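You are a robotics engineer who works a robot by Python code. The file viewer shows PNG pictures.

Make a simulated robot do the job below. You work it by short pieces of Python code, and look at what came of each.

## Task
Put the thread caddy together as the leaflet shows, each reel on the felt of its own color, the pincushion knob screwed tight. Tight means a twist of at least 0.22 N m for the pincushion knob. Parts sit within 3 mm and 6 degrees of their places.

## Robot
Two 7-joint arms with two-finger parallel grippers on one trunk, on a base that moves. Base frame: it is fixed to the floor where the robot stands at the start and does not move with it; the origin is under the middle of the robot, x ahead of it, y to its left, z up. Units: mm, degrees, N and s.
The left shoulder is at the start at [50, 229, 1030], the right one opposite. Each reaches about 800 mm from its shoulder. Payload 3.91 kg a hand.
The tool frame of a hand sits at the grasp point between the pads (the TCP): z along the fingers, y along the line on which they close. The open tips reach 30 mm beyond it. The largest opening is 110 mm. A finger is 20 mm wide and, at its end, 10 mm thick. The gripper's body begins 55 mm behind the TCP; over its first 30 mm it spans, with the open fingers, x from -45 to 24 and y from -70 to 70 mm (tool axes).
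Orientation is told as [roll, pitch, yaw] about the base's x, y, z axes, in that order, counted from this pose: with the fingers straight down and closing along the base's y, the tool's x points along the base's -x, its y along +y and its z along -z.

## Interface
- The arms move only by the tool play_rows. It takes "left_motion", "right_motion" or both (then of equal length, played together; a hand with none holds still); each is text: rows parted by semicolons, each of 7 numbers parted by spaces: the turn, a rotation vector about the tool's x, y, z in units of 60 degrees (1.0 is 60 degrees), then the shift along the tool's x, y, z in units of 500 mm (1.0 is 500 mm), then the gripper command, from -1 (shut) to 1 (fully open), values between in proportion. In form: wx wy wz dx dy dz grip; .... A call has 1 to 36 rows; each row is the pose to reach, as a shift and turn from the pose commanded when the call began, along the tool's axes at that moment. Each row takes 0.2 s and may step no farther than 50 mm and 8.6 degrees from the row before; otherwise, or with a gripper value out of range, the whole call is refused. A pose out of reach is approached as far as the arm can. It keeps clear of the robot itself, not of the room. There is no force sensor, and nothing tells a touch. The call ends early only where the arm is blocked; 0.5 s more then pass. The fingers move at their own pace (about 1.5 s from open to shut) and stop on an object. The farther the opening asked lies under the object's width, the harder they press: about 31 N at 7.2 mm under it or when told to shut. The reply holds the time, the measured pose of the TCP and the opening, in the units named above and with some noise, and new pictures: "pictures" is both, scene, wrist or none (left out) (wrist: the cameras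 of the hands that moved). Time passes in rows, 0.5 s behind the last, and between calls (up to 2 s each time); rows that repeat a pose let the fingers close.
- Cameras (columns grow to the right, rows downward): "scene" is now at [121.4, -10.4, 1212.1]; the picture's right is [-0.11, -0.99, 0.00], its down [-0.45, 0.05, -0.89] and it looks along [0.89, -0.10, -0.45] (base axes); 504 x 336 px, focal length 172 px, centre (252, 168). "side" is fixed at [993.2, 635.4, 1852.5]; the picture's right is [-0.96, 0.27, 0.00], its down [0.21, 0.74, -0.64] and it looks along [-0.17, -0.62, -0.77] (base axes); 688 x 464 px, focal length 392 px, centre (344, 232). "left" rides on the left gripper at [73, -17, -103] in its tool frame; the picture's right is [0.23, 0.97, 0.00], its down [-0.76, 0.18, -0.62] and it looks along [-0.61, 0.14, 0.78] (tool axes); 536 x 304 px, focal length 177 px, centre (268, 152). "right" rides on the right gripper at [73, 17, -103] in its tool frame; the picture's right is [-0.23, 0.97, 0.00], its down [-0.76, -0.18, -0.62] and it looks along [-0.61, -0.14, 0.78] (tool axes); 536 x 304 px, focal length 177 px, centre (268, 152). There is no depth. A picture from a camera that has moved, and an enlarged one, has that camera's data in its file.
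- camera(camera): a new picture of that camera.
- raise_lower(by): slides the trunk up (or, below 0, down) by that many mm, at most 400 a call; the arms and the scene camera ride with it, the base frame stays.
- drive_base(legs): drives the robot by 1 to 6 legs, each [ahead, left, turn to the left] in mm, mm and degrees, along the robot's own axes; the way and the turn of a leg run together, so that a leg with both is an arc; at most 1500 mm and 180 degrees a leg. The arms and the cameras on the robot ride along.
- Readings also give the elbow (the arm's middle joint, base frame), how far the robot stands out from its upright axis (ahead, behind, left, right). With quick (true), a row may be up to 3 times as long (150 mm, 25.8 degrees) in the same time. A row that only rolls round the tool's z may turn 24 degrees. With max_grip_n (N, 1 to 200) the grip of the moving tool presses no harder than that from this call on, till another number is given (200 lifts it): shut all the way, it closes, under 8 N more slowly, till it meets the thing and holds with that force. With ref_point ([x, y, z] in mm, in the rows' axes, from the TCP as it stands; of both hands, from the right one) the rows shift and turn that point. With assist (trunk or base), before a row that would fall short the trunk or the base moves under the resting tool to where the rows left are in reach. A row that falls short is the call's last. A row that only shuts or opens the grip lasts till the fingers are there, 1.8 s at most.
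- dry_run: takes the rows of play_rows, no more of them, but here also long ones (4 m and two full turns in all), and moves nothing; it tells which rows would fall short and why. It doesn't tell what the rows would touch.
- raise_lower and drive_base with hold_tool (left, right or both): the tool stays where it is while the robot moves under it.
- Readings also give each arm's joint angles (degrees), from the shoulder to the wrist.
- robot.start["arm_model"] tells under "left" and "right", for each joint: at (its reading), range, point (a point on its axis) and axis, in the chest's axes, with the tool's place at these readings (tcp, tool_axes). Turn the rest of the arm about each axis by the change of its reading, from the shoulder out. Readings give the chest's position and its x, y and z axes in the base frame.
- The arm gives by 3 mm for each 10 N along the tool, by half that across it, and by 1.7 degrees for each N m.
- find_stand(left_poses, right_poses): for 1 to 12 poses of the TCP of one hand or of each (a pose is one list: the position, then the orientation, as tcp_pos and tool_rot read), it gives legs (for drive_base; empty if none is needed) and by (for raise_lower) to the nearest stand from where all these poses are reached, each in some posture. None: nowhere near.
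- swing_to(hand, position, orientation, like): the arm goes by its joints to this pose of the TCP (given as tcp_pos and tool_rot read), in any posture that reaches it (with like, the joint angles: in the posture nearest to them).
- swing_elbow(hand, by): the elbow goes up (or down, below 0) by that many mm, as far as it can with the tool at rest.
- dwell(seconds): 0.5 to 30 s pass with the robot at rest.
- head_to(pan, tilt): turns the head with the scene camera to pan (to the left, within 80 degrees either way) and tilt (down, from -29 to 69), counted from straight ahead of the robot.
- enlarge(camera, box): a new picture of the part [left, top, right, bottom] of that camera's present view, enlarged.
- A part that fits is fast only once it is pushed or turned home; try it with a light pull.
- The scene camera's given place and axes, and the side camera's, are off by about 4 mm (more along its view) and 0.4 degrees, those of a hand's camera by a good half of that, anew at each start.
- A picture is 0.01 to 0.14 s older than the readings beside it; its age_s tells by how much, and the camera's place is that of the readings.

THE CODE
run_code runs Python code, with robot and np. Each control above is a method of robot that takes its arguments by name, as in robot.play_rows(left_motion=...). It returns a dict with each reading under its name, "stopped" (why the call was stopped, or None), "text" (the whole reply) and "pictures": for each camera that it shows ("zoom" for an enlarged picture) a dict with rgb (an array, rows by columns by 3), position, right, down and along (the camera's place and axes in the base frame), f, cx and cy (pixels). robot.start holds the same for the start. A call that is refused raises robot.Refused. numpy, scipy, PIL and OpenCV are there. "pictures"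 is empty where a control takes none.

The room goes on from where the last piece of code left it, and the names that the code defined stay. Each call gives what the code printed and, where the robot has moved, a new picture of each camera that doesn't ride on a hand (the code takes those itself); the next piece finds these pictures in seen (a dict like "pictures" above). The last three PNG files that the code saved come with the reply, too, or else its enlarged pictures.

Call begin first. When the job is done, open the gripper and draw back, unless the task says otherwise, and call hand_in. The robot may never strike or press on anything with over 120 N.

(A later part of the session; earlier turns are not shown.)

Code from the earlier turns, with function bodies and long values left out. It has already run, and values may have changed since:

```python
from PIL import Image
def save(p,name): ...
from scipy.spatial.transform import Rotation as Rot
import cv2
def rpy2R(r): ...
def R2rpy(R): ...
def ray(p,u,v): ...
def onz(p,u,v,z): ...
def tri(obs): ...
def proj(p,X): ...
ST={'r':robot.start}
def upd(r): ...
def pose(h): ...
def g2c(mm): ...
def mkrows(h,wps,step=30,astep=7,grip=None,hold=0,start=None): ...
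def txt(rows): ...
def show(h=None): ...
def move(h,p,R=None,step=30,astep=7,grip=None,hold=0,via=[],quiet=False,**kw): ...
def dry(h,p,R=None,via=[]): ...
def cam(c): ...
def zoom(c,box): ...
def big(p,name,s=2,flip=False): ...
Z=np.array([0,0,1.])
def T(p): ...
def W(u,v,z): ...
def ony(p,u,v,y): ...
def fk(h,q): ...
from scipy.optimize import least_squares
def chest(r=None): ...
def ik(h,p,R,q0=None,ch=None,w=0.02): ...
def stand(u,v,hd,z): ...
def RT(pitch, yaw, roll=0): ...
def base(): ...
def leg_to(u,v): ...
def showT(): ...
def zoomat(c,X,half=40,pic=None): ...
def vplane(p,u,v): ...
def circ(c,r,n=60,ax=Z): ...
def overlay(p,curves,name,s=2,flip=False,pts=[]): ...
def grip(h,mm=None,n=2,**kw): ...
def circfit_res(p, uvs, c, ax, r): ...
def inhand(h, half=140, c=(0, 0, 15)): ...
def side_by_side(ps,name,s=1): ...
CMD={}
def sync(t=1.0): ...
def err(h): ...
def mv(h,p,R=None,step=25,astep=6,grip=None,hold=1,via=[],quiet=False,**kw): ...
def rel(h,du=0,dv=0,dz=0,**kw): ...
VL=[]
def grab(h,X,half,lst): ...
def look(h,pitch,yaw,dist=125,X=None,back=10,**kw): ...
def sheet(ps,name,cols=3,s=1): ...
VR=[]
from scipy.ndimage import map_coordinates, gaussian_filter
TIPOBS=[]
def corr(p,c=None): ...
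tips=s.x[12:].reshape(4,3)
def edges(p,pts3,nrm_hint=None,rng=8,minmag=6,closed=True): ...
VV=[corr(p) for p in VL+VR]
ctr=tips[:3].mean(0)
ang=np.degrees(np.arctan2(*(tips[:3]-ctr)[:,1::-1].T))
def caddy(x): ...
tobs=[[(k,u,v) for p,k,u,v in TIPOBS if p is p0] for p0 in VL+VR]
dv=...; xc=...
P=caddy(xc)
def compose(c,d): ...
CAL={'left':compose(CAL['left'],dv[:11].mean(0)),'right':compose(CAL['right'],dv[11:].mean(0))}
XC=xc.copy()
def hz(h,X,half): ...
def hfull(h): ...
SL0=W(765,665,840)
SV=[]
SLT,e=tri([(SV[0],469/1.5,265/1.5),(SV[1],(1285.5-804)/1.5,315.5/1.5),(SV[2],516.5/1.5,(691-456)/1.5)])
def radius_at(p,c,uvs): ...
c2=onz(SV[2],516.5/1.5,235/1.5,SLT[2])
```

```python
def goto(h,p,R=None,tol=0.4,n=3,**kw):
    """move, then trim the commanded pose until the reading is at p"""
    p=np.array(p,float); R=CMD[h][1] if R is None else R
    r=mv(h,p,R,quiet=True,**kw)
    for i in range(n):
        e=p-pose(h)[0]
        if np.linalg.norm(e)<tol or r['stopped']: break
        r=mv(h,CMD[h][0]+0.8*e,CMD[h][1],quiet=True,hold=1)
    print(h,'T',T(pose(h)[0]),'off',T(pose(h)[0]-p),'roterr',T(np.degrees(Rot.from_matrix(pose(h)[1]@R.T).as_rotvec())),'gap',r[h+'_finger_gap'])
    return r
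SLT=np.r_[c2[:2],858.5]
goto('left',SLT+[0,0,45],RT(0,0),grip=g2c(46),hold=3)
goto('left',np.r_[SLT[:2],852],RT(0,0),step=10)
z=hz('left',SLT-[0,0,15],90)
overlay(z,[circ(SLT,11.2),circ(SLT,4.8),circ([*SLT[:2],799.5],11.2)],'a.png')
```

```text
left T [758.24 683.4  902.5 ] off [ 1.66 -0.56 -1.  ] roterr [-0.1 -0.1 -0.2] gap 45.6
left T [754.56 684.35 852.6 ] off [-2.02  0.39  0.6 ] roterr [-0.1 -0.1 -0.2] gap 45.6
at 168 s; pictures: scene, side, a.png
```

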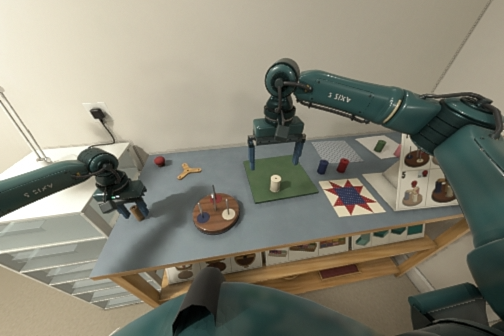

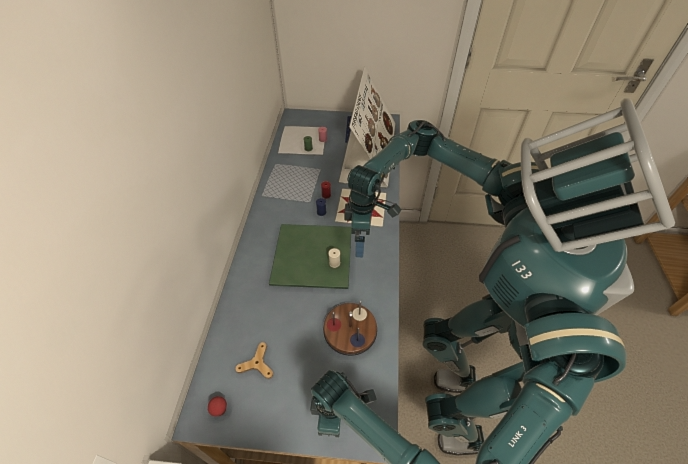

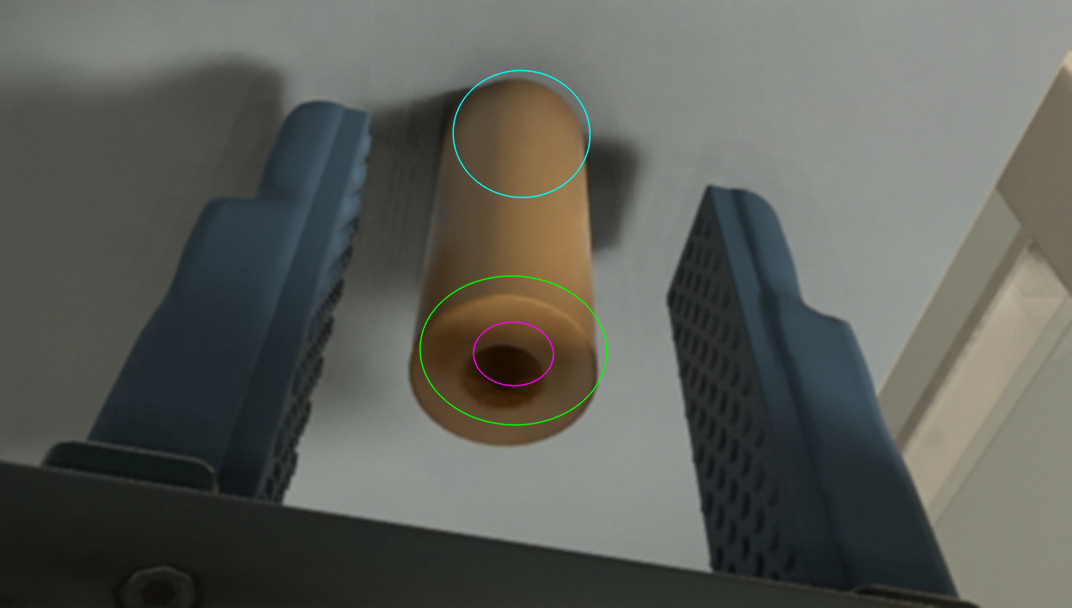

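```python
def fitcircle(p,c,radii,ax=Z,iters=(10,5,3),fixz=True,sel=None):
    """fit the centre (in the plane through c) of concentric circles"""
    c=np.array(c,float); a=np.cross(ax,[1,0,0.]);a/=np.linalg.norm(a);b=np.cross(ax,a)
    for rng in iters:
        EO=[]
        for r in radii:
            e=edges(p,circ(c,r,48,ax),rng=rng,minmag=3)
            if e: EO.append((r,np.array([q[0] for q in e]),np.array([q[1] for q in e]),np.array([q[2] for q in e])))
        def cc(x): return c+a*x[0]+b*x[1]+(0 if fixz else ax*x[2])
        def f(x): return np.concatenate([np.sum((proj(p,circ(cc(x),r,48,ax)[i])-uv)*n,1) for r,i,uv,n in EO])
        s=least_squares(f,np.zeros(2 if fixz else 3),loss='cauchy',f_scale=0.7); c=cc(s.x)
    return c,float(np.median(np.abs(s.fun)))
zc=860.
c0=onz(z,503/2,377/2,zc)
def meas():
    z=hz('left',SLT-[0,0,15],90); c,e=fitcircle(z,c0,[11.2,4.8]); return T(c)[:2],e
for du in [0,1,1,1,1,1,-1,-1,-1,-1,-1,0]:
    rel('left',du=du,quiet=True,hold=1)
    print(du,'cmd',T(CMD['left'][0]),'read',T(pose('left')[0]),'sleeve seen',*meas(),ST['r']['left_tool_rot'],ST['r']['chest position'])
```

```text
0 cmd [756.03 683.96 854.  ] read [754.62 684.48 852.7 ] sleeve seen [759.24 683.27] 0.30452792963913516 [-0.1, -0.1, -21.0] [379.8, 273.8, 1137.6]
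1 cmd [757.03 683.96 854.  ] read [756.87 685.02 852.9 ] sleeve seen [757.76 682.77] 0.2510294276200888 [-0.1, -0.1, -21.0] [379.8, 273.8, 1137.6]
1 cmd [758.03 683.96 854.  ] read [758.77 684.24 853.1 ] sleeve seen [758.43 682.91] 0.2496247604223116 [-0.1, -0.1, -21.0] [379.8, 273.8, 1137.6]
1 cmd [759.03 683.96 854.  ] read [758.24 684.25 854.2 ] sleeve seen [758.25 682.23] 0.25716644199130234 [-0.1, -0.1, -21.0] [379.8, 273.8, 1137.6]
1 cmd [760.03 683.96 854.  ] read [759.54 684.75 853.9 ] sleeve seen [759.07 683.91] 0.25064200743923226 [-0.1, -0.1, -21.0] [379.8, 273.8, 1137.6]
1 cmd [761.03 683.96 854.  ] read [761.47 684.19 854.9 ] sleeve seen [756.6  683.27] 0.30324626091716117 [-0.1, -0.1, -21.0] [379.8, 273.8, 1137.6]
-1 cmd [760.03 683.96 854.  ] read [759.41 685.66 854.2 ] sleeve seen [757.98 683.1 ] 0.288590350213236 [-0.1, -0.1, -21.0] [379.8, 273.8, 1137.6]
-1 cmd [759.03 683.96 854.  ] read [759.38 685.75 854.  ] sleeve seen [758.02 683.11] 0.2535897784764142 [-0.1, -0.1, -21.0] [379.8, 273.8, 1137.6]
-1 cmd [758.03 683.96 854.  ] read [759.18 685.14 855.3 ] sleeve seen [756.75 683.97] 0.31417514903936333 [-0.1, -0.1, -21.0] [379.8, 273.8, 1137.6]
-1 cmd [757.03 683.96 854.  ] read [756.84 685.11 854.5 ] sleeve seen [758.34 682.45] 0.26453010011587763 [-0.1, -0.1, -21.0] [379.8, 273.8, 1137.6]
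-1 cmd [756.03 683.96 854.  ] read [756.42 684.52 854.  ] sleeve seen [757.03 682.61] 0.4510906464208631 [-0.1, -0.1, -21.0] [379.8, 273.8, 1137.6]
0 cmd [756.03 683.96 854.  ] read [756.35 684.71 853.8 ] sleeve seen [757.08 682.63] 0.5003852497630847 [-0.1, -0.1, -21.0] [379.8, 273.8, 1137.6]
at 175 s; pictures: scene, side, 299_zoom.png, 302_zoom.png, 305_zoom.png
```

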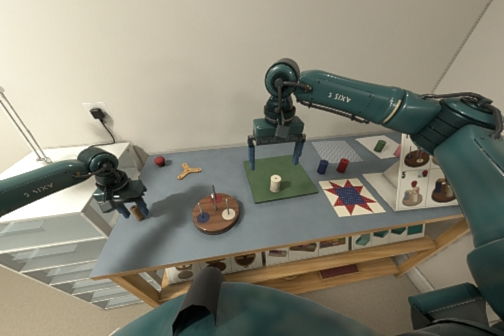

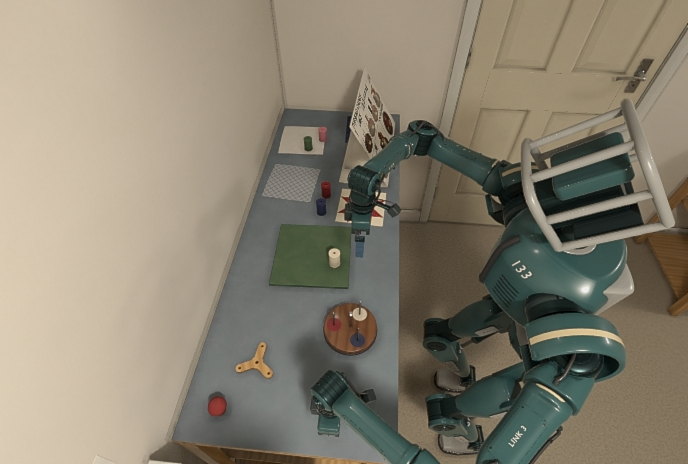

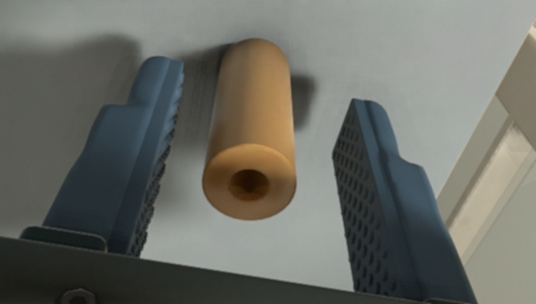

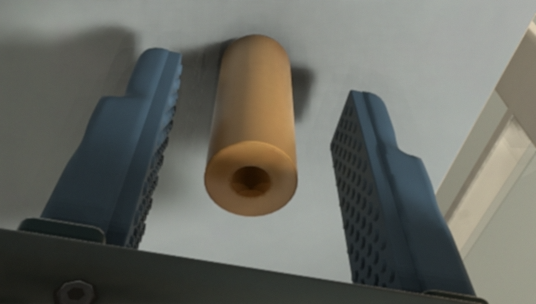

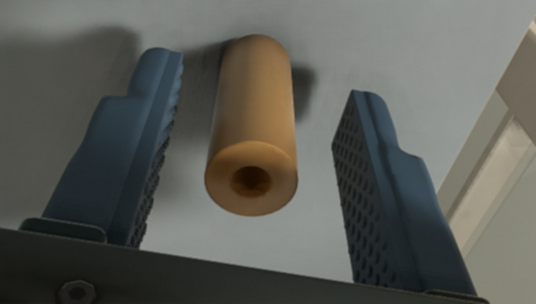

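```python
TC={}
for h,VVs in (('left',VL),('right',VR)):
    ps=[];Rs=[]
    for p in VVs:
        q=corr(p);t,R=p['tcp']; ps.append(R.T@(q['position']-t)); Rs.append(R.T@np.array([q['right'],q['down'],q['along']]).T)
    TC[h]=(np.mean(ps,0),Rot.from_matrix(np.array(Rs)).mean().as_matrix()); print(h,TC[h][0],np.std(ps,0))
def at_pose(p,h,t,R):
    q=dict(p); Rc=R@TC[h][1]; q.update(position=t+R@TC[h][0],right=Rc[:,0],down=Rc[:,1],along=Rc[:,2]); return q
def intool(p,h): return at_pose(p,h,np.zeros(3),np.eye(3))
def meas2():
    z=at_pose(inhand('left',90),'left',*CMD['left']); c,e=fitcircle(z,W(757.5,683,860),[11.2,4.8],iters=(14,7,3)); return T(c)[:2],round(e,2)
for du,dv_ in [(0,0),(1,0),(1,0),(1,0),(1,0),(-1,0),(-1,0),(-1,0),(-1,0),(0,.5),(0,.5),(0,.5),(0,-.5),(0,-.5),(0,-.5),(0,0)]:
    rel('left',du=du,dv=dv_,quiet=True,hold=1)
    print(du,dv_,'cmd',T(CMD['left'][0]),'read-cmd',T(pose('left')[0]-CMD['left'][0]),'sleeve seen (cmd frame)',*meas2())
Image.new('RGB',(8,8)).save('a.png')
```

```text
left [  73.85  -14.62 -106.3 ] [0.76 0.65 0.95]
right [  75.76   17.89 -107.54] [0.76 1.04 0.9 ]
0 0 cmd [756.03 683.96 854.  ] read-cmd [ 0.41  0.78 -0.1 ] sleeve seen (cmd frame) [758.95 682.92] 0.27
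1 0 cmd [757.03 683.96 854.  ] read-cmd [ 0.5   0.45 -1.  ] sleeve seen (cmd frame) [759.55 683.15] 0.39
1 0 cmd [758.03 683.96 854.  ] read-cmd [-0.05  0.4  -0.8 ] sleeve seen (cmd frame) [759.84 683.34] 0.53
1 0 cmd [759.03 683.96 854.  ] read-cmd [0.54 0.15 0.6 ] sleeve seen (cmd frame) [758.79 682.28] 0.29
1 0 cmd [760.03 683.96 854.  ] read-cmd [-0.19 -0.28 -2.1 ] sleeve seen (cmd frame) [759.29 682.69] 0.43
-1 0 cmd [759.03 683.96 854.  ] read-cmd [ 0.49  0.56 -1.4 ] sleeve seen (cmd frame) [759.39 682.53] 0.41
-1 0 cmd [758.03 683.96 854.  ] read-cmd [-0.13  0.05 -1.1 ] sleeve seen (cmd frame) [759.49 682.32] 0.56
-1 0 cmd [757.03 683.96 854.  ] read-cmd [-0.78  1.57  1.6 ] sleeve seen (cmd frame) [759.03 682.03] 0.27
-1 0 cmd [756.03 683.96 854.  ] read-cmd [-0.42  0.15 -0.6 ] sleeve seen (cmd frame) [758.87 681.93] 0.31
0 0.5 cmd [756.03 684.46 854.  ] read-cmd [-0.45 -0.26 -0.8 ] sleeve seen (cmd frame) [759.06 682.34] 0.32
0 0.5 cmd [756.03 684.96 854.  ] read-cmd [-0.45 -0.76 -0.8 ] sleeve seen (cmd frame) [759.06 682.87] 0.31
0 0.5 cmd [756.03 685.46 854.  ] read-cmd [-0.81  0.53  0.1 ] sleeve seen (cmd frame) [758.85 682.45] 0.28
0 -0.5 cmd [756.03 684.96 854.  ] read-cmd [-0.72 -0.33 -1.3 ] sleeve seen (cmd frame) [759.02 682.76] 0.25
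0 -0.5 cmd [756.03 684.46 854.  ] read-cmd [-0.78  0.04 -1.3 ] sleeve seen (cmd frame) [759.02 682.43] 0.26
0 -0.5 cmd [756.03 683.96 854.  ] read-cmd [-0.78  0.54 -1.3 ] sleeve seen (cmd frame) [758.99 681.94] 0.24
0 0 cmd [756.03 683.96 854.  ] read-cmd [-0.78  0.54 -1.3 ] sleeve seen (cmd frame) [759.02 681.96] 0.28
at 183 s; pictures: scene, side, a.png
```

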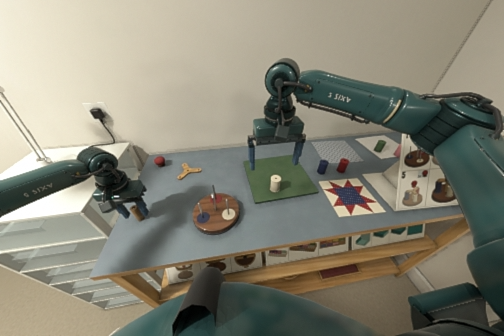

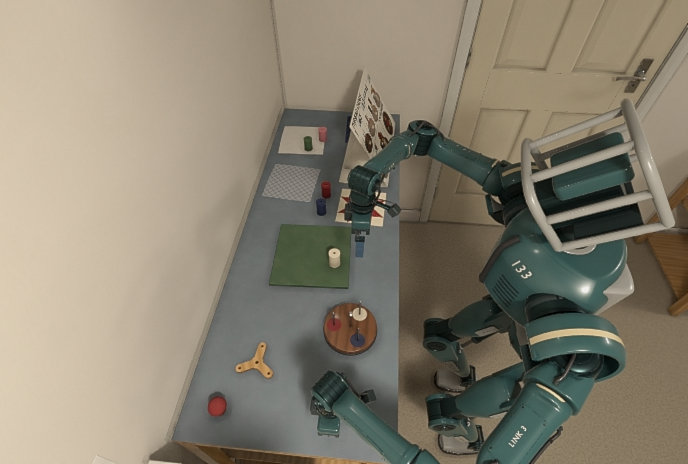

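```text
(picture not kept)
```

```python
ERR={'left':[],'right':[]}
_mv=mv
def mv(h,*a,**k):
    r=_mv(h,*a,**k); p,R=pose(h);pc,Rc=CMD[h]
    ERR[h].append(np.r_[p-pc,np.degrees(Rot.from_matrix(R@Rc.T).as_rotvec())]); return r
def retrim(h,n=8):
    e=np.mean(ERR[h][-n:],0); pc,Rc=CMD[h]
    CMD[h]=(pc+e[:3],Rot.from_rotvec(np.radians(e[3:])).as_matrix()@Rc); print('retrim',h,len(ERR[h][-n:]),T(e[:3]),T(e[3:])); ERR[h]=[]
CMD['left']=(CMD['left'][0]+W(-0.1,0.2,-0.6),Rot.from_rotvec(np.radians(W(-.1,-.05,-.15))).as_matrix()@CMD['left'][1])
mv('left',W(757.5,682.7,852),RT(0,0))
b0=inhand('left',90)
grip('left',None,n=3,max_grip_n=20)
b1=inhand('left',90)
rel('left',dz=10,step=4,hold=3)
b2=inhand('left',90)
sheet([b0,b1,b2],'a.png',cols=2,s=1.5)
```

```text
left T [758.7  684.43 852.1 ] err [1.2  1.73 0.1 ] [-0.   0.1  0.1] gap 45.6 elb [ 512.68  847.17 1088.  ] J [76.5, 50.8, -87.5, 88.1, -98.2, 81.8, -142.4]
left gap 21.3 T [758.81 684.15 851.9 ] [0.  0.1 0.1]
left T [758.09 682.38 862.2 ] err [ 0.59 -0.32  0.2 ] [-0.   0.1  0.1] gap 21.3 elb [ 510.62  847.24 1090.9 ] J [77.4, 51.0, -87.1, 88.8, -97.8, 83.0, -142.1]
at 187 s; pictures: scene, side, a.png
```

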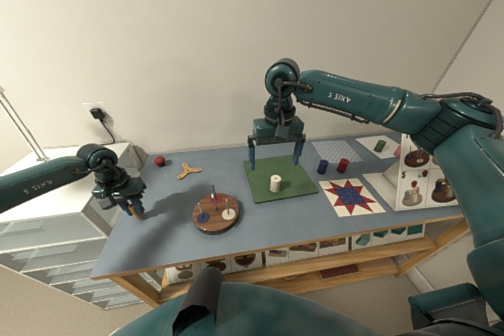

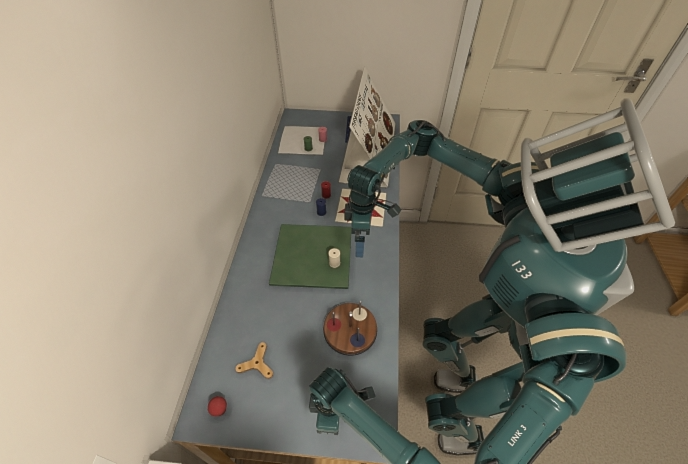

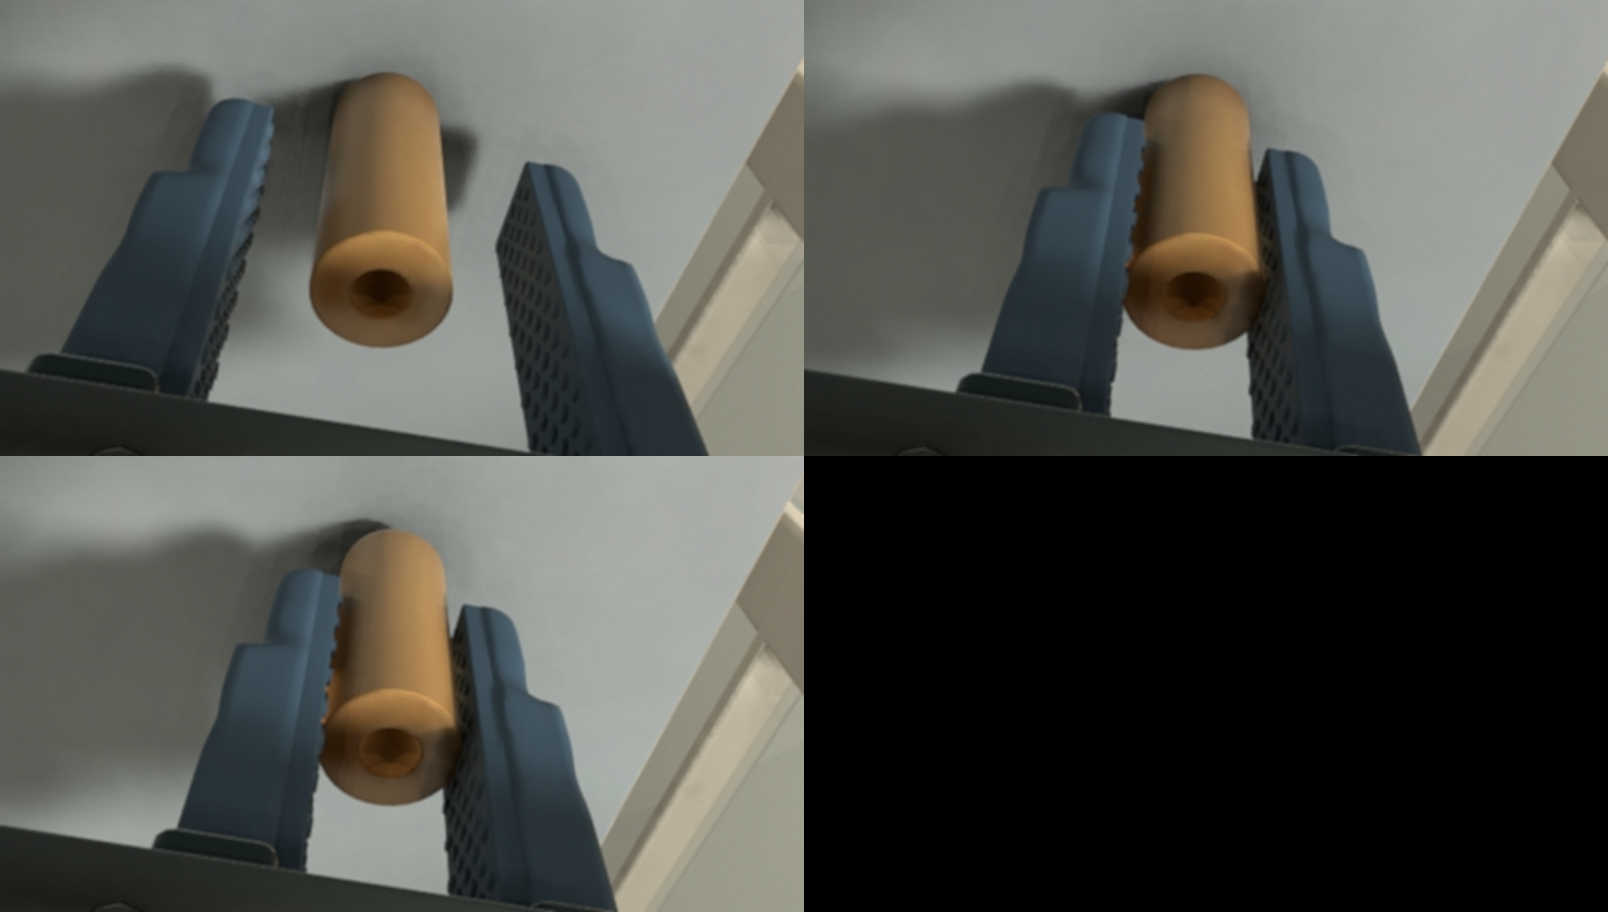

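```python
PC=np.array([XC[0],XC[1],XC[7]])
mv('left',np.r_[PC[:2],985],RT(0,0),via=[(W(757,683,985),RT(0,0))],step=20)
Ro=RT(-58,75)
dry('right',W(700,290,940),Ro)
mv('right',W(700,290,940),Ro,astep=7)
mv('left',np.r_[PC[:2],962],RT(0,0),step=8)
big(hfull('right'),'a.png',2,flip=True)
o=hz('right',PC,50); big(o,'b.png',2,flip=True)
big(inhand('left',90,(0,0,45)),'c.png',2)
```

```text
left T [734.26 429.43 983.9 ] err [ 2.86 -2.65 -1.1 ] [-0.   0.1  0.1] gap 21.3 elb [ 607.51  702.84 1142.  ] J [89.7, 18.5, -83.1, 87.5, -90.5, 96.8, -111.2]
right hand would fall short: row 10, 11, 12 (row 10: joint 7 at its end (1 is at the shoulder); short by 8.0 mm and 9.0 degrees; another posture of the arm reaches the last pose; with assist the robot looks for a place from which the rows are in reach)
resync right (array([  3.39, -12.75,  25.  ]), array([-10.41,  13.18, -18.29]))
right T [703.39 277.25 965.  ] err [  3.39 -12.75  25.  ] [-10.41  13.18 -18.29] gap 110.2 elb [ 483.77  -93.61 1101.5 ] J [76.2, 58.8, -81.1, 120.1, -95.1, 47.5, -172.6]
left T [732.25 431.34 960.8 ] err [ 0.85 -0.74 -1.2 ] [-0.   0.1  0.1] gap 21.3 elb [ 605.37  704.81 1127.3 ] J [87.5, 18.9, -84.5, 88.1, -92.4, 94.7, -111.2]
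at 195 s; pictures: scene, side, a.png, b.png, c.png
```

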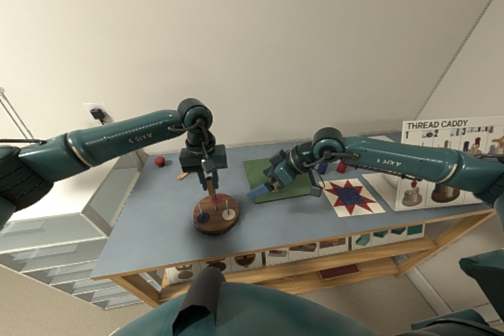

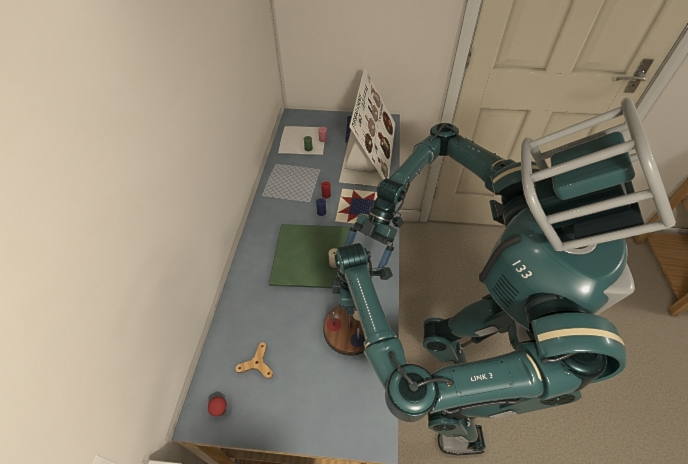

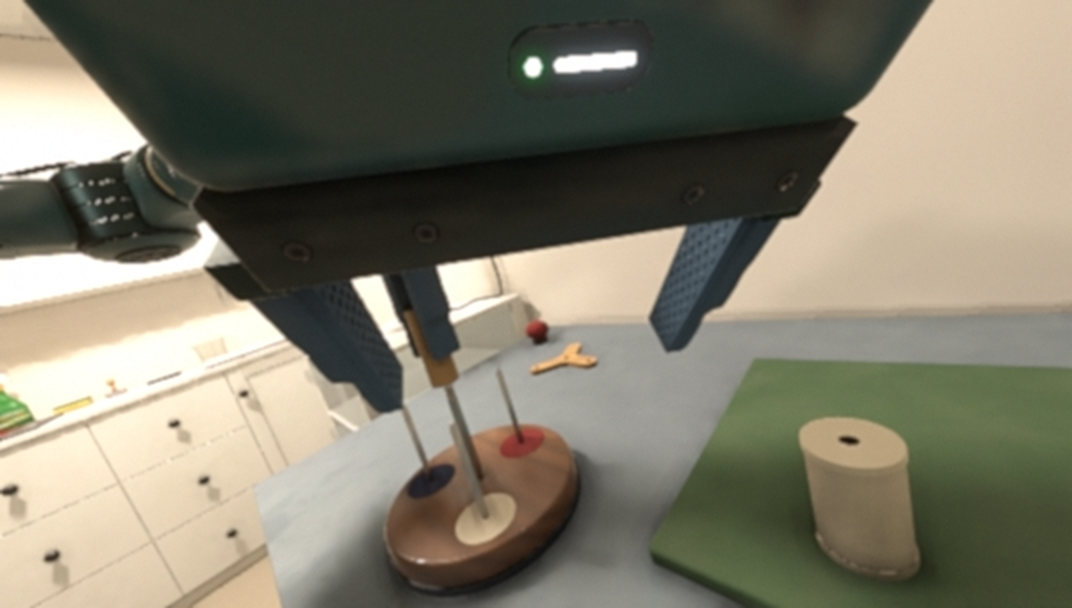

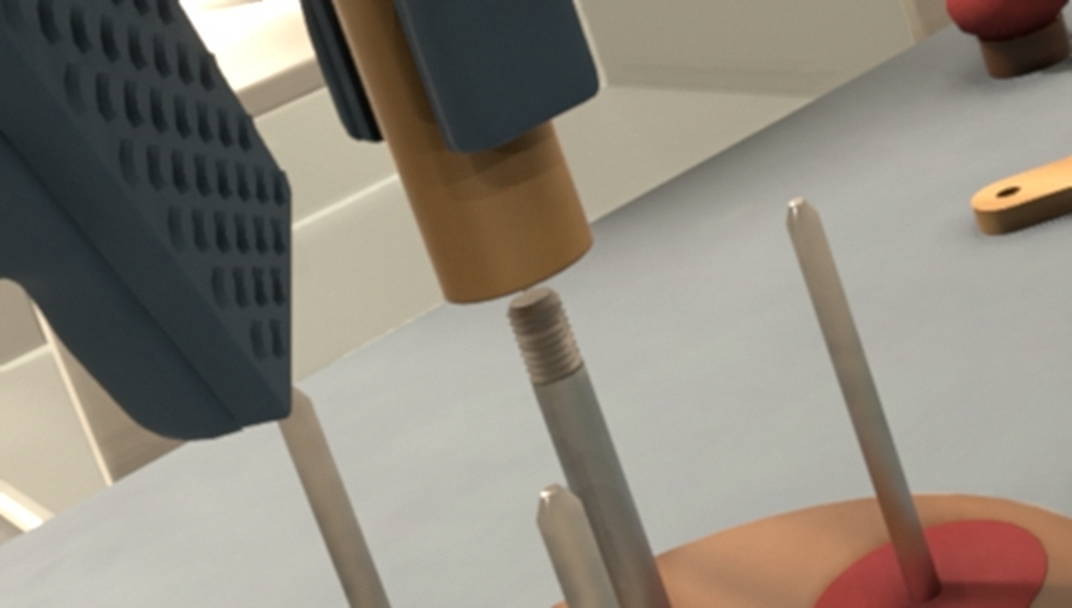

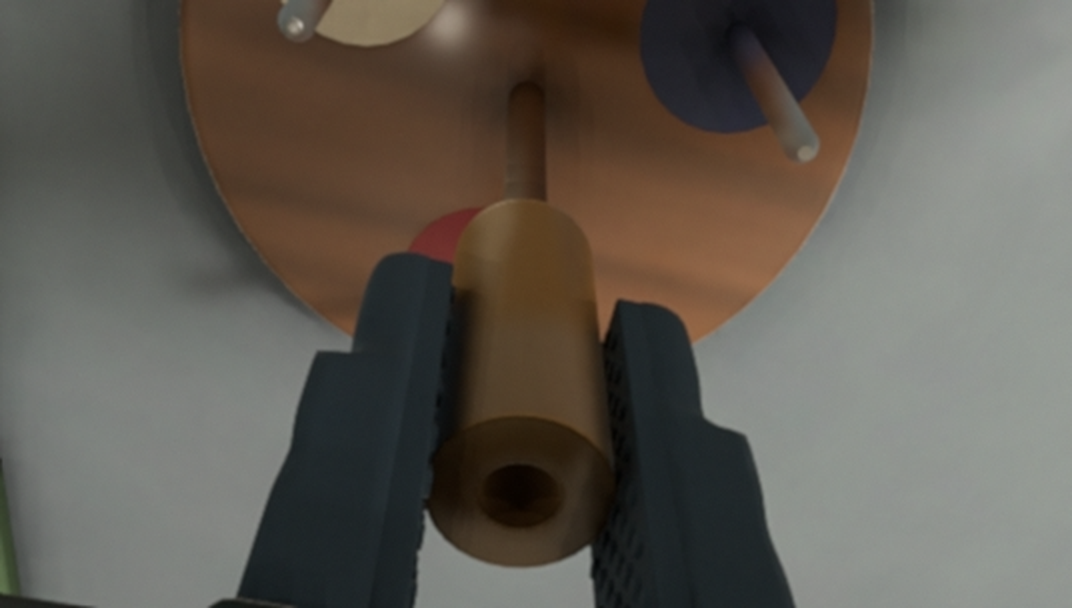

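```python
def rect(p,X,hw,z0,z1,s=10):
    """view re-projected on the vertical plane through X that faces the camera; returns image, unit 'right' vector"""
    d=np.array(X)-p['position']; d[2]=0; d/=np.linalg.norm(d); rt=np.cross(d,Z)
    a=np.arange(-hw*s,hw*s+1)/s; zz=z1-np.arange(0,(z1-z0)*s+1)/s
    P=np.array([X[0],X[1],0])+a[None,:,None]*rt+zz[:,None,None]*Z
    uv=proj(p,P)-0.5
    im=cv2.remap(p['rgb'],uv[...,0].astype(np.float32),uv[...,1].astype(np.float32),cv2.INTER_CUBIC)
    return dict(im=im,rt=rt,a=a,zz=zz,s=s)
def lr(R_,zlo,zhi,rad,c=0,tol=2.5):
    m=(R_['zz']>=zlo)&(R_['zz']<=zhi); pr=gaussian_filter(R_['im'][m].astype(float).mean(0),(1.5,0))
    g=np.linalg.norm(np.gradient(pr,axis=0),axis=1); a=R_['a']; o=[]
    for sg in (-1,1):
        k=np.where(np.abs(a-(c+sg*rad))<=tol)[0]; o.append(a[k[np.argmax(g[k])]])
    return np.array([(o[0]+o[1])/2,o[1]-o[0]])
def grid(R_,dz=10,lines=(0,)):
    im=R_['im'].copy();s=R_['s']
    for z in np.arange(np.ceil(R_['zz'][-1]/dz)*dz,R_['zz'][0],dz):
        y=int((R_['zz'][0]-z)*s); cv2.line(im,(0,y),(25,y),(0,255,0),1); cv2.putText(im,'%d'%z,(27,y+4),0,.45,(0,255,0),1)
    for l in lines:
        x=int(round((l-R_['a'][0])*s)); im[::4,x]=(0,255,255)
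    return im
o=hz('right',PC+[0,0,5],60)
Rr=rect(o,PC,25,860,950); ol=at_pose(inhand('left',90,(0,0,45)),'left',*CMD['left']); Rl=rect(ol,PC,25,860,950)
Image.fromarray(np.hstack([grid(Rr,lines=(-11.2,0,11.2)),grid(Rl,lines=(-11.2,0,11.2))])).save('a.png')
print('right view dir',T(Rr['rt']),'post',lr(Rr,880,889,4),'sleeve',lr(Rr,912,918,11.2))
print('left view dir',T(Rl['rt']),'post',lr(Rl,862,875,4),'sleeve',lr(Rl,912,918,11.2))
```

```text
right view dir [ 0.91 -0.41  0.  ] post [-2.05  7.9 ] sleeve [-2.05 21.9 ]
left view dir [ 0.19 -0.98  0.  ] post [-0.9  7.4] sleeve [-0.65 22.7 ]
at 195 s; pictures: a.png
```

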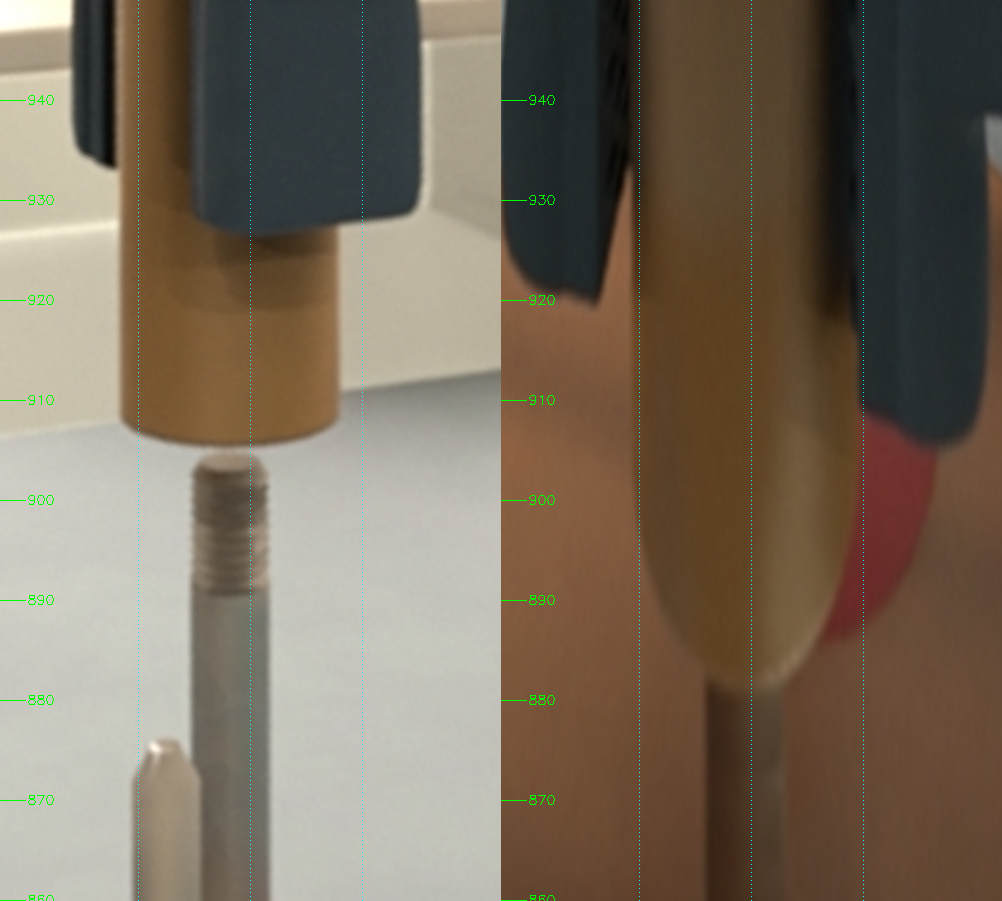

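```python
def check(X,z0,z1,rad,name='a.png',h='left',obs='right',half=60,hw=25,c=(0,0,45),zf=None):
    global Rr,Rl,o,ol
    o=hz(obs,np.r_[X[:2],(z0+z1)/2 if zf is None else zf],half)
    Rr=rect(o,X,hw,z0,z1); ol=at_pose(inhand(h,100,c),h,*CMD[h]); Rl=rect(ol,X,hw,z0,z1)
    Image.fromarray(np.hstack([grid(Rr,lines=(-rad,0,rad)),grid(Rl,lines=(-rad,0,rad))])).save(name)
rel('left',dz=-9,step=1.5)
check(PC,860,950,11.2)
b3=inhand('left',90); sheet([b2,b3],'b.png',cols=2)
```

```text
left T [732.92 431.27 952.  ] err [ 1.52 -0.81 -1.  ] [-0.   0.1  0.1] gap 21.3 elb [ 604.02  703.87 1121.3 ] J [86.8, 18.9, -85.0, 88.1, -93.1, 93.9, -111.2]
at 196 s; pictures: scene, side, a.png, b.png
```

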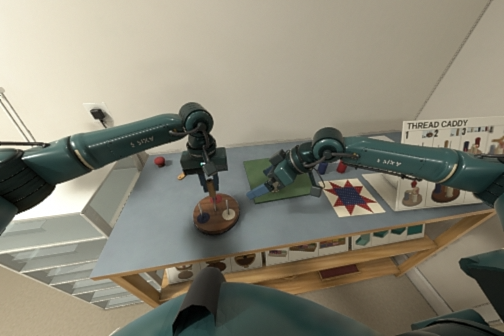

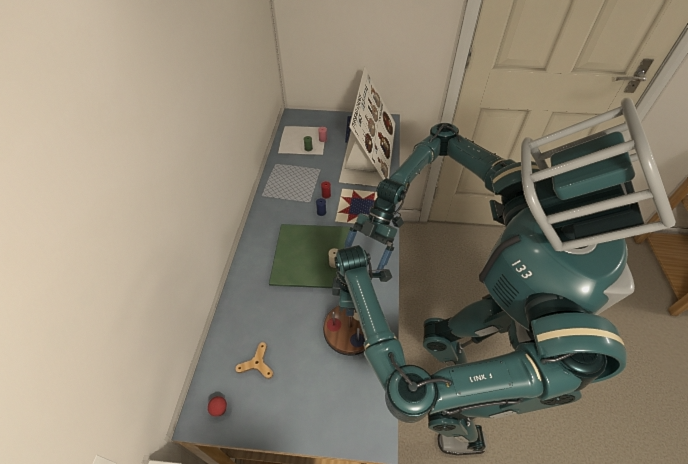

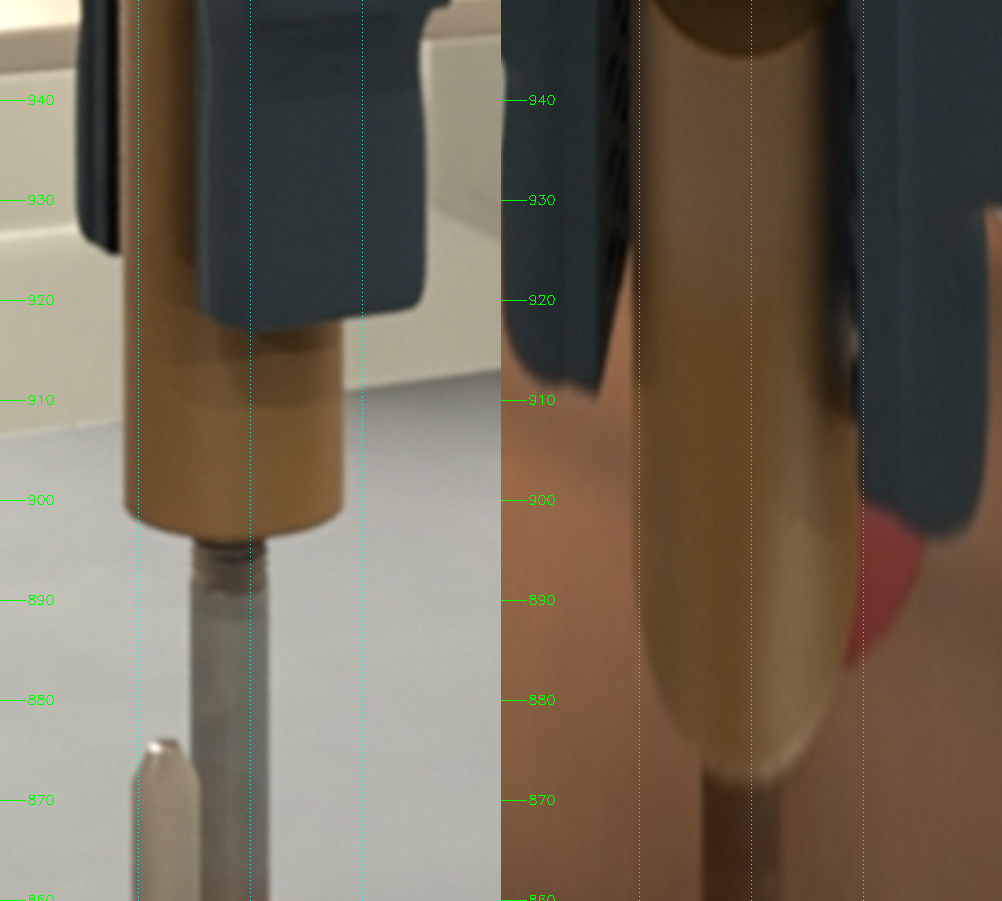

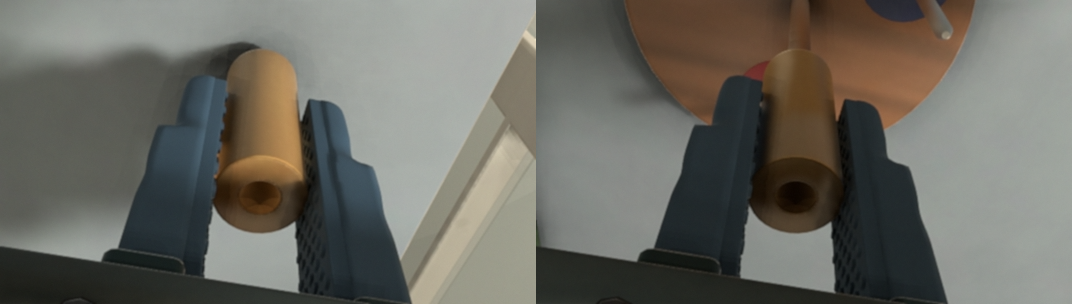

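```python
rel('left',du=-0.4,dv=0.3,dz=-30,step=4)
check(PC,830,920,11.2); print('post',lr(Rr,856,860,4,-2),'sleeve',lr(Rr,878,884,11.2,-2))
if abs(err('left')[0][2])<3:
    rel('left',dz=-45,step=4)
    check(PC,805,905,11.2,half=70)
b3=inhand('left',90); sheet([b2,b3],'b.png',cols=2)
```

```text
left T [732.39 431.82 923.5 ] err [ 1.39 -0.56  0.5 ] [-0.1  0.1  0. ] gap 21.3 elb [ 604.54  702.78 1107.2 ] J [84.1, 19.2, -86.7, 88.2, -95.5, 91.1, -111.5]
post [-1.5  7. ] sleeve [-2.3 21.8]
left T [731.89 430.88 879.1 ] err [ 0.89 -1.5   1.1 ] [0.  0.  0.1] gap 21.3 elb [ 599.12  702.97 1089.  ] J [80.2, 18.9, -89.3, 87.0, -99.1, 87.0, -111.9]
at 201 s; pictures: scene, side, a.png, b.png
```

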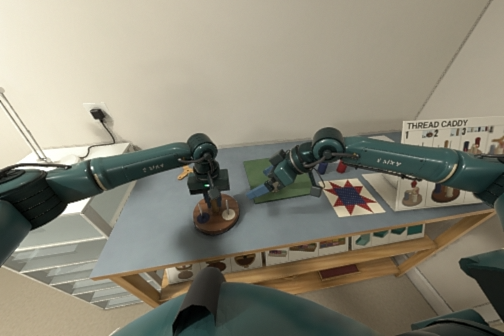

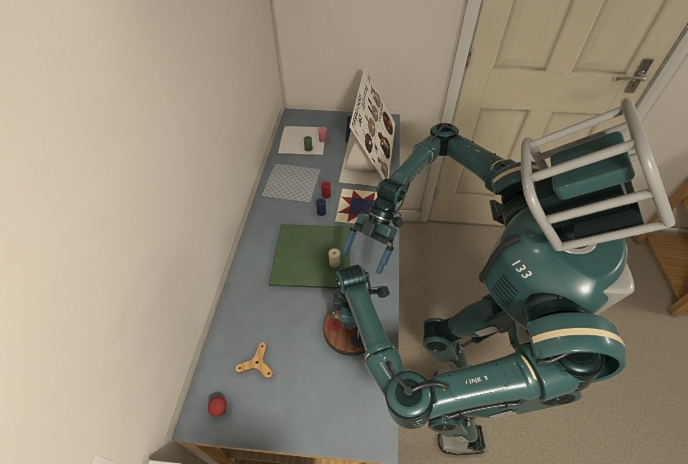

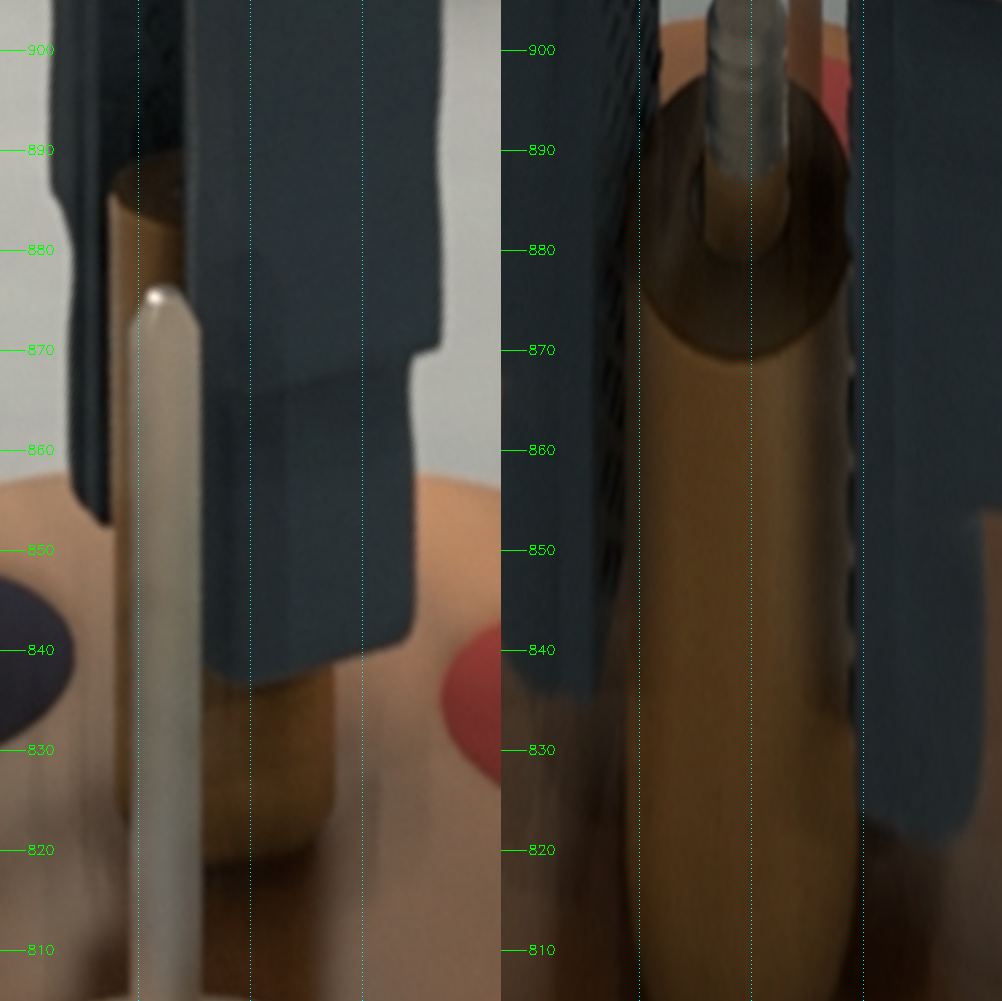

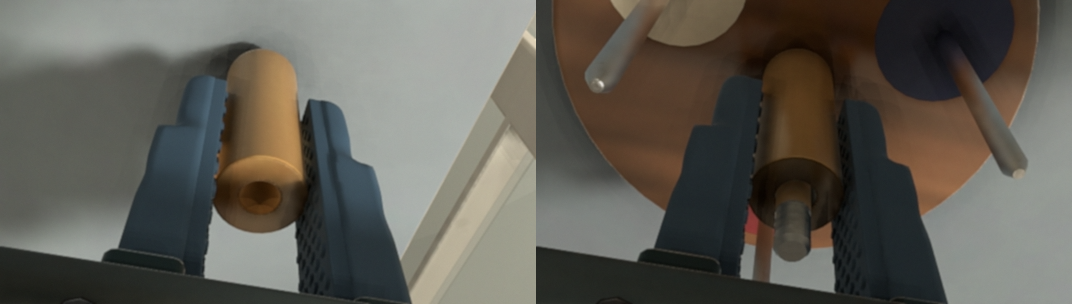

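```python
rel('left',dz=-3.5,step=1.2,hold=2)
grip('left',34,n=3)
rel('left',dz=85,step=12)
check(PC,805,915,11.2,half=70)
big(hz('left',PC-[0,0,40],90),'b.png',2)
```

```text
left T [731.58 431.41 876.4 ] err [ 0.59 -0.97  1.9 ] [-0.   0.1  0.1] gap 21.3 elb [ 603.79  705.6  1086.8 ] J [80.0, 18.7, -89.5, 86.6, -99.2, 86.8, -112.1]
left gap 34.2 T [731.28 431.93 875.  ] [0.  0.1 0.1]
left T [732.62 430.94 960.1 ] err [ 1.62 -1.44  0.6 ] [-0.   0.1  0.1] gap 34.2 elb [ 605.79  702.29 1127.4 ] J [87.4, 19.0, -84.5, 88.3, -92.5, 94.6, -111.1]
at 205 s; pictures: scene, side, a.png, b.png
```

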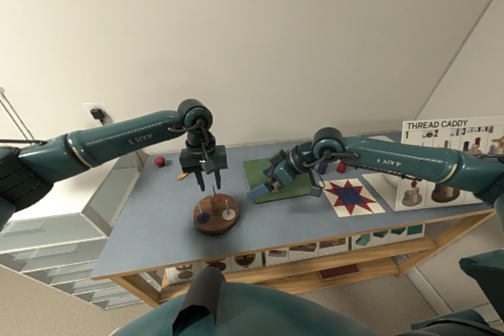

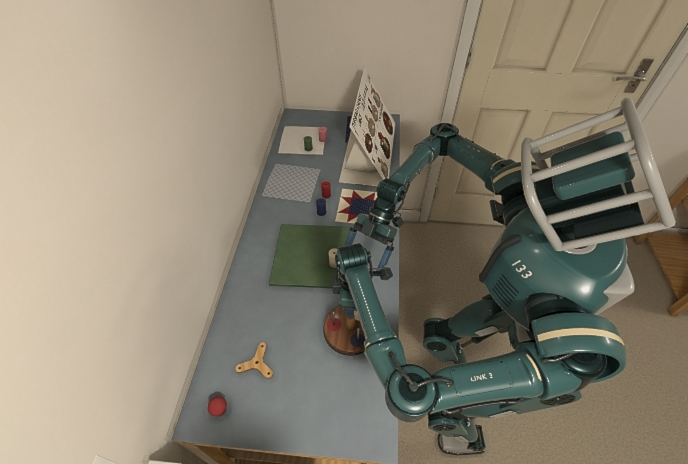

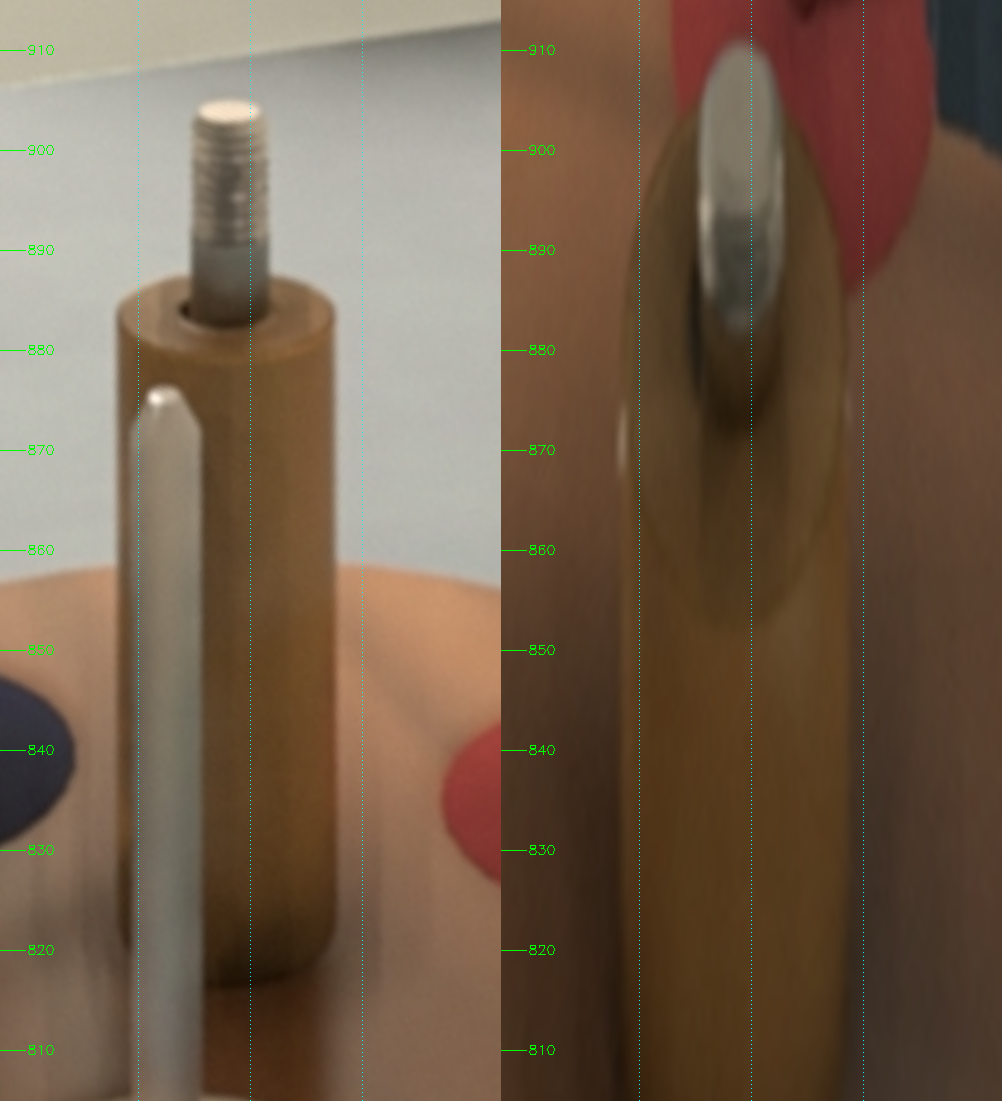

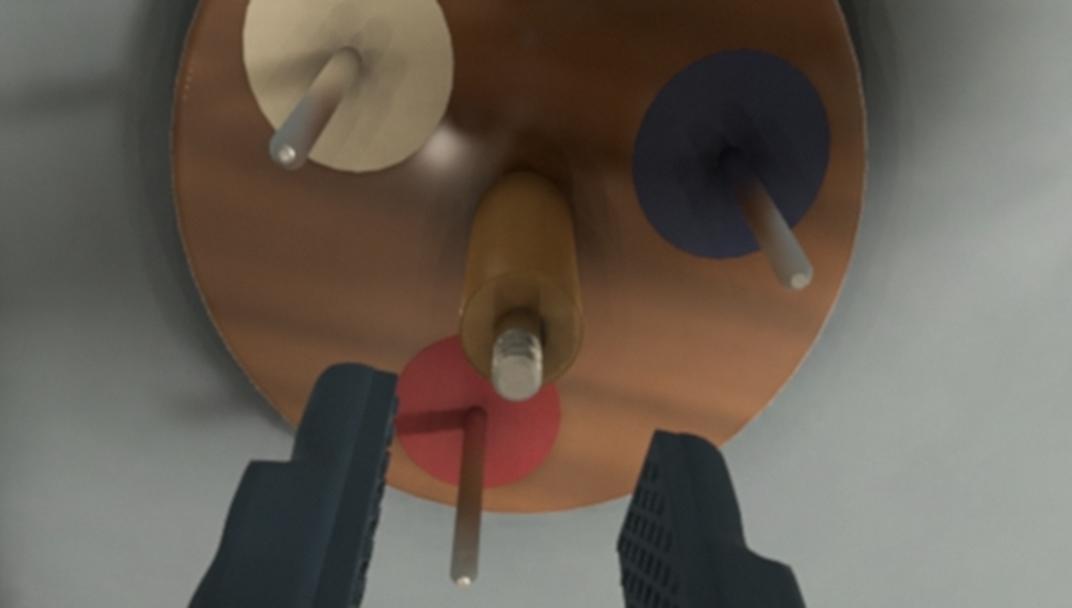

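```python
mv('left',W(700,600,1000),RT(0,0),grip=1.0,via=[(W(731,432,1000),RT(0,0))])
retrim('left',7)
def swing(h,p,R,like=None):
    kw={} if like is None else dict(like=[float(x) for x in like])
    r=upd(robot.swing_to(hand=h,position=[float(x) for x in p],orientation=[float(x) for x in R2rpy(R)],**kw))
    CMD[h]=(np.array(p,float),R); ERR[h]=[]; print('swing',h,T(pose(h)[0]),err(h),r[h+'_joint angles']); return r
rel('right',dz=20)
```

```text
left T [700.9  600.32 999.7 ] err [ 0.9   0.32 -0.3 ] [0.  0.  0.1] gap 109.5 elb [ 525.04  841.38 1137.8 ] J [88.9, 48.4, -79.2, 106.4, -87.9, 99.7, -122.1]
retrim left 7 [ 1.11 -0.81  0.23] [-0.01  0.07  0.09]
right T [705.27 278.5  983.8 ] err [ 1.88  1.25 -1.2 ] [-0.15  0.13 -0.1 ] gap 110.2 elb [ 486.07  -95.73 1104.1 ] J [78.2, 58.6, -79.5, 120.3, -92.9, 49.9, -171.9]
at 208 s; pictures: scene, side
```

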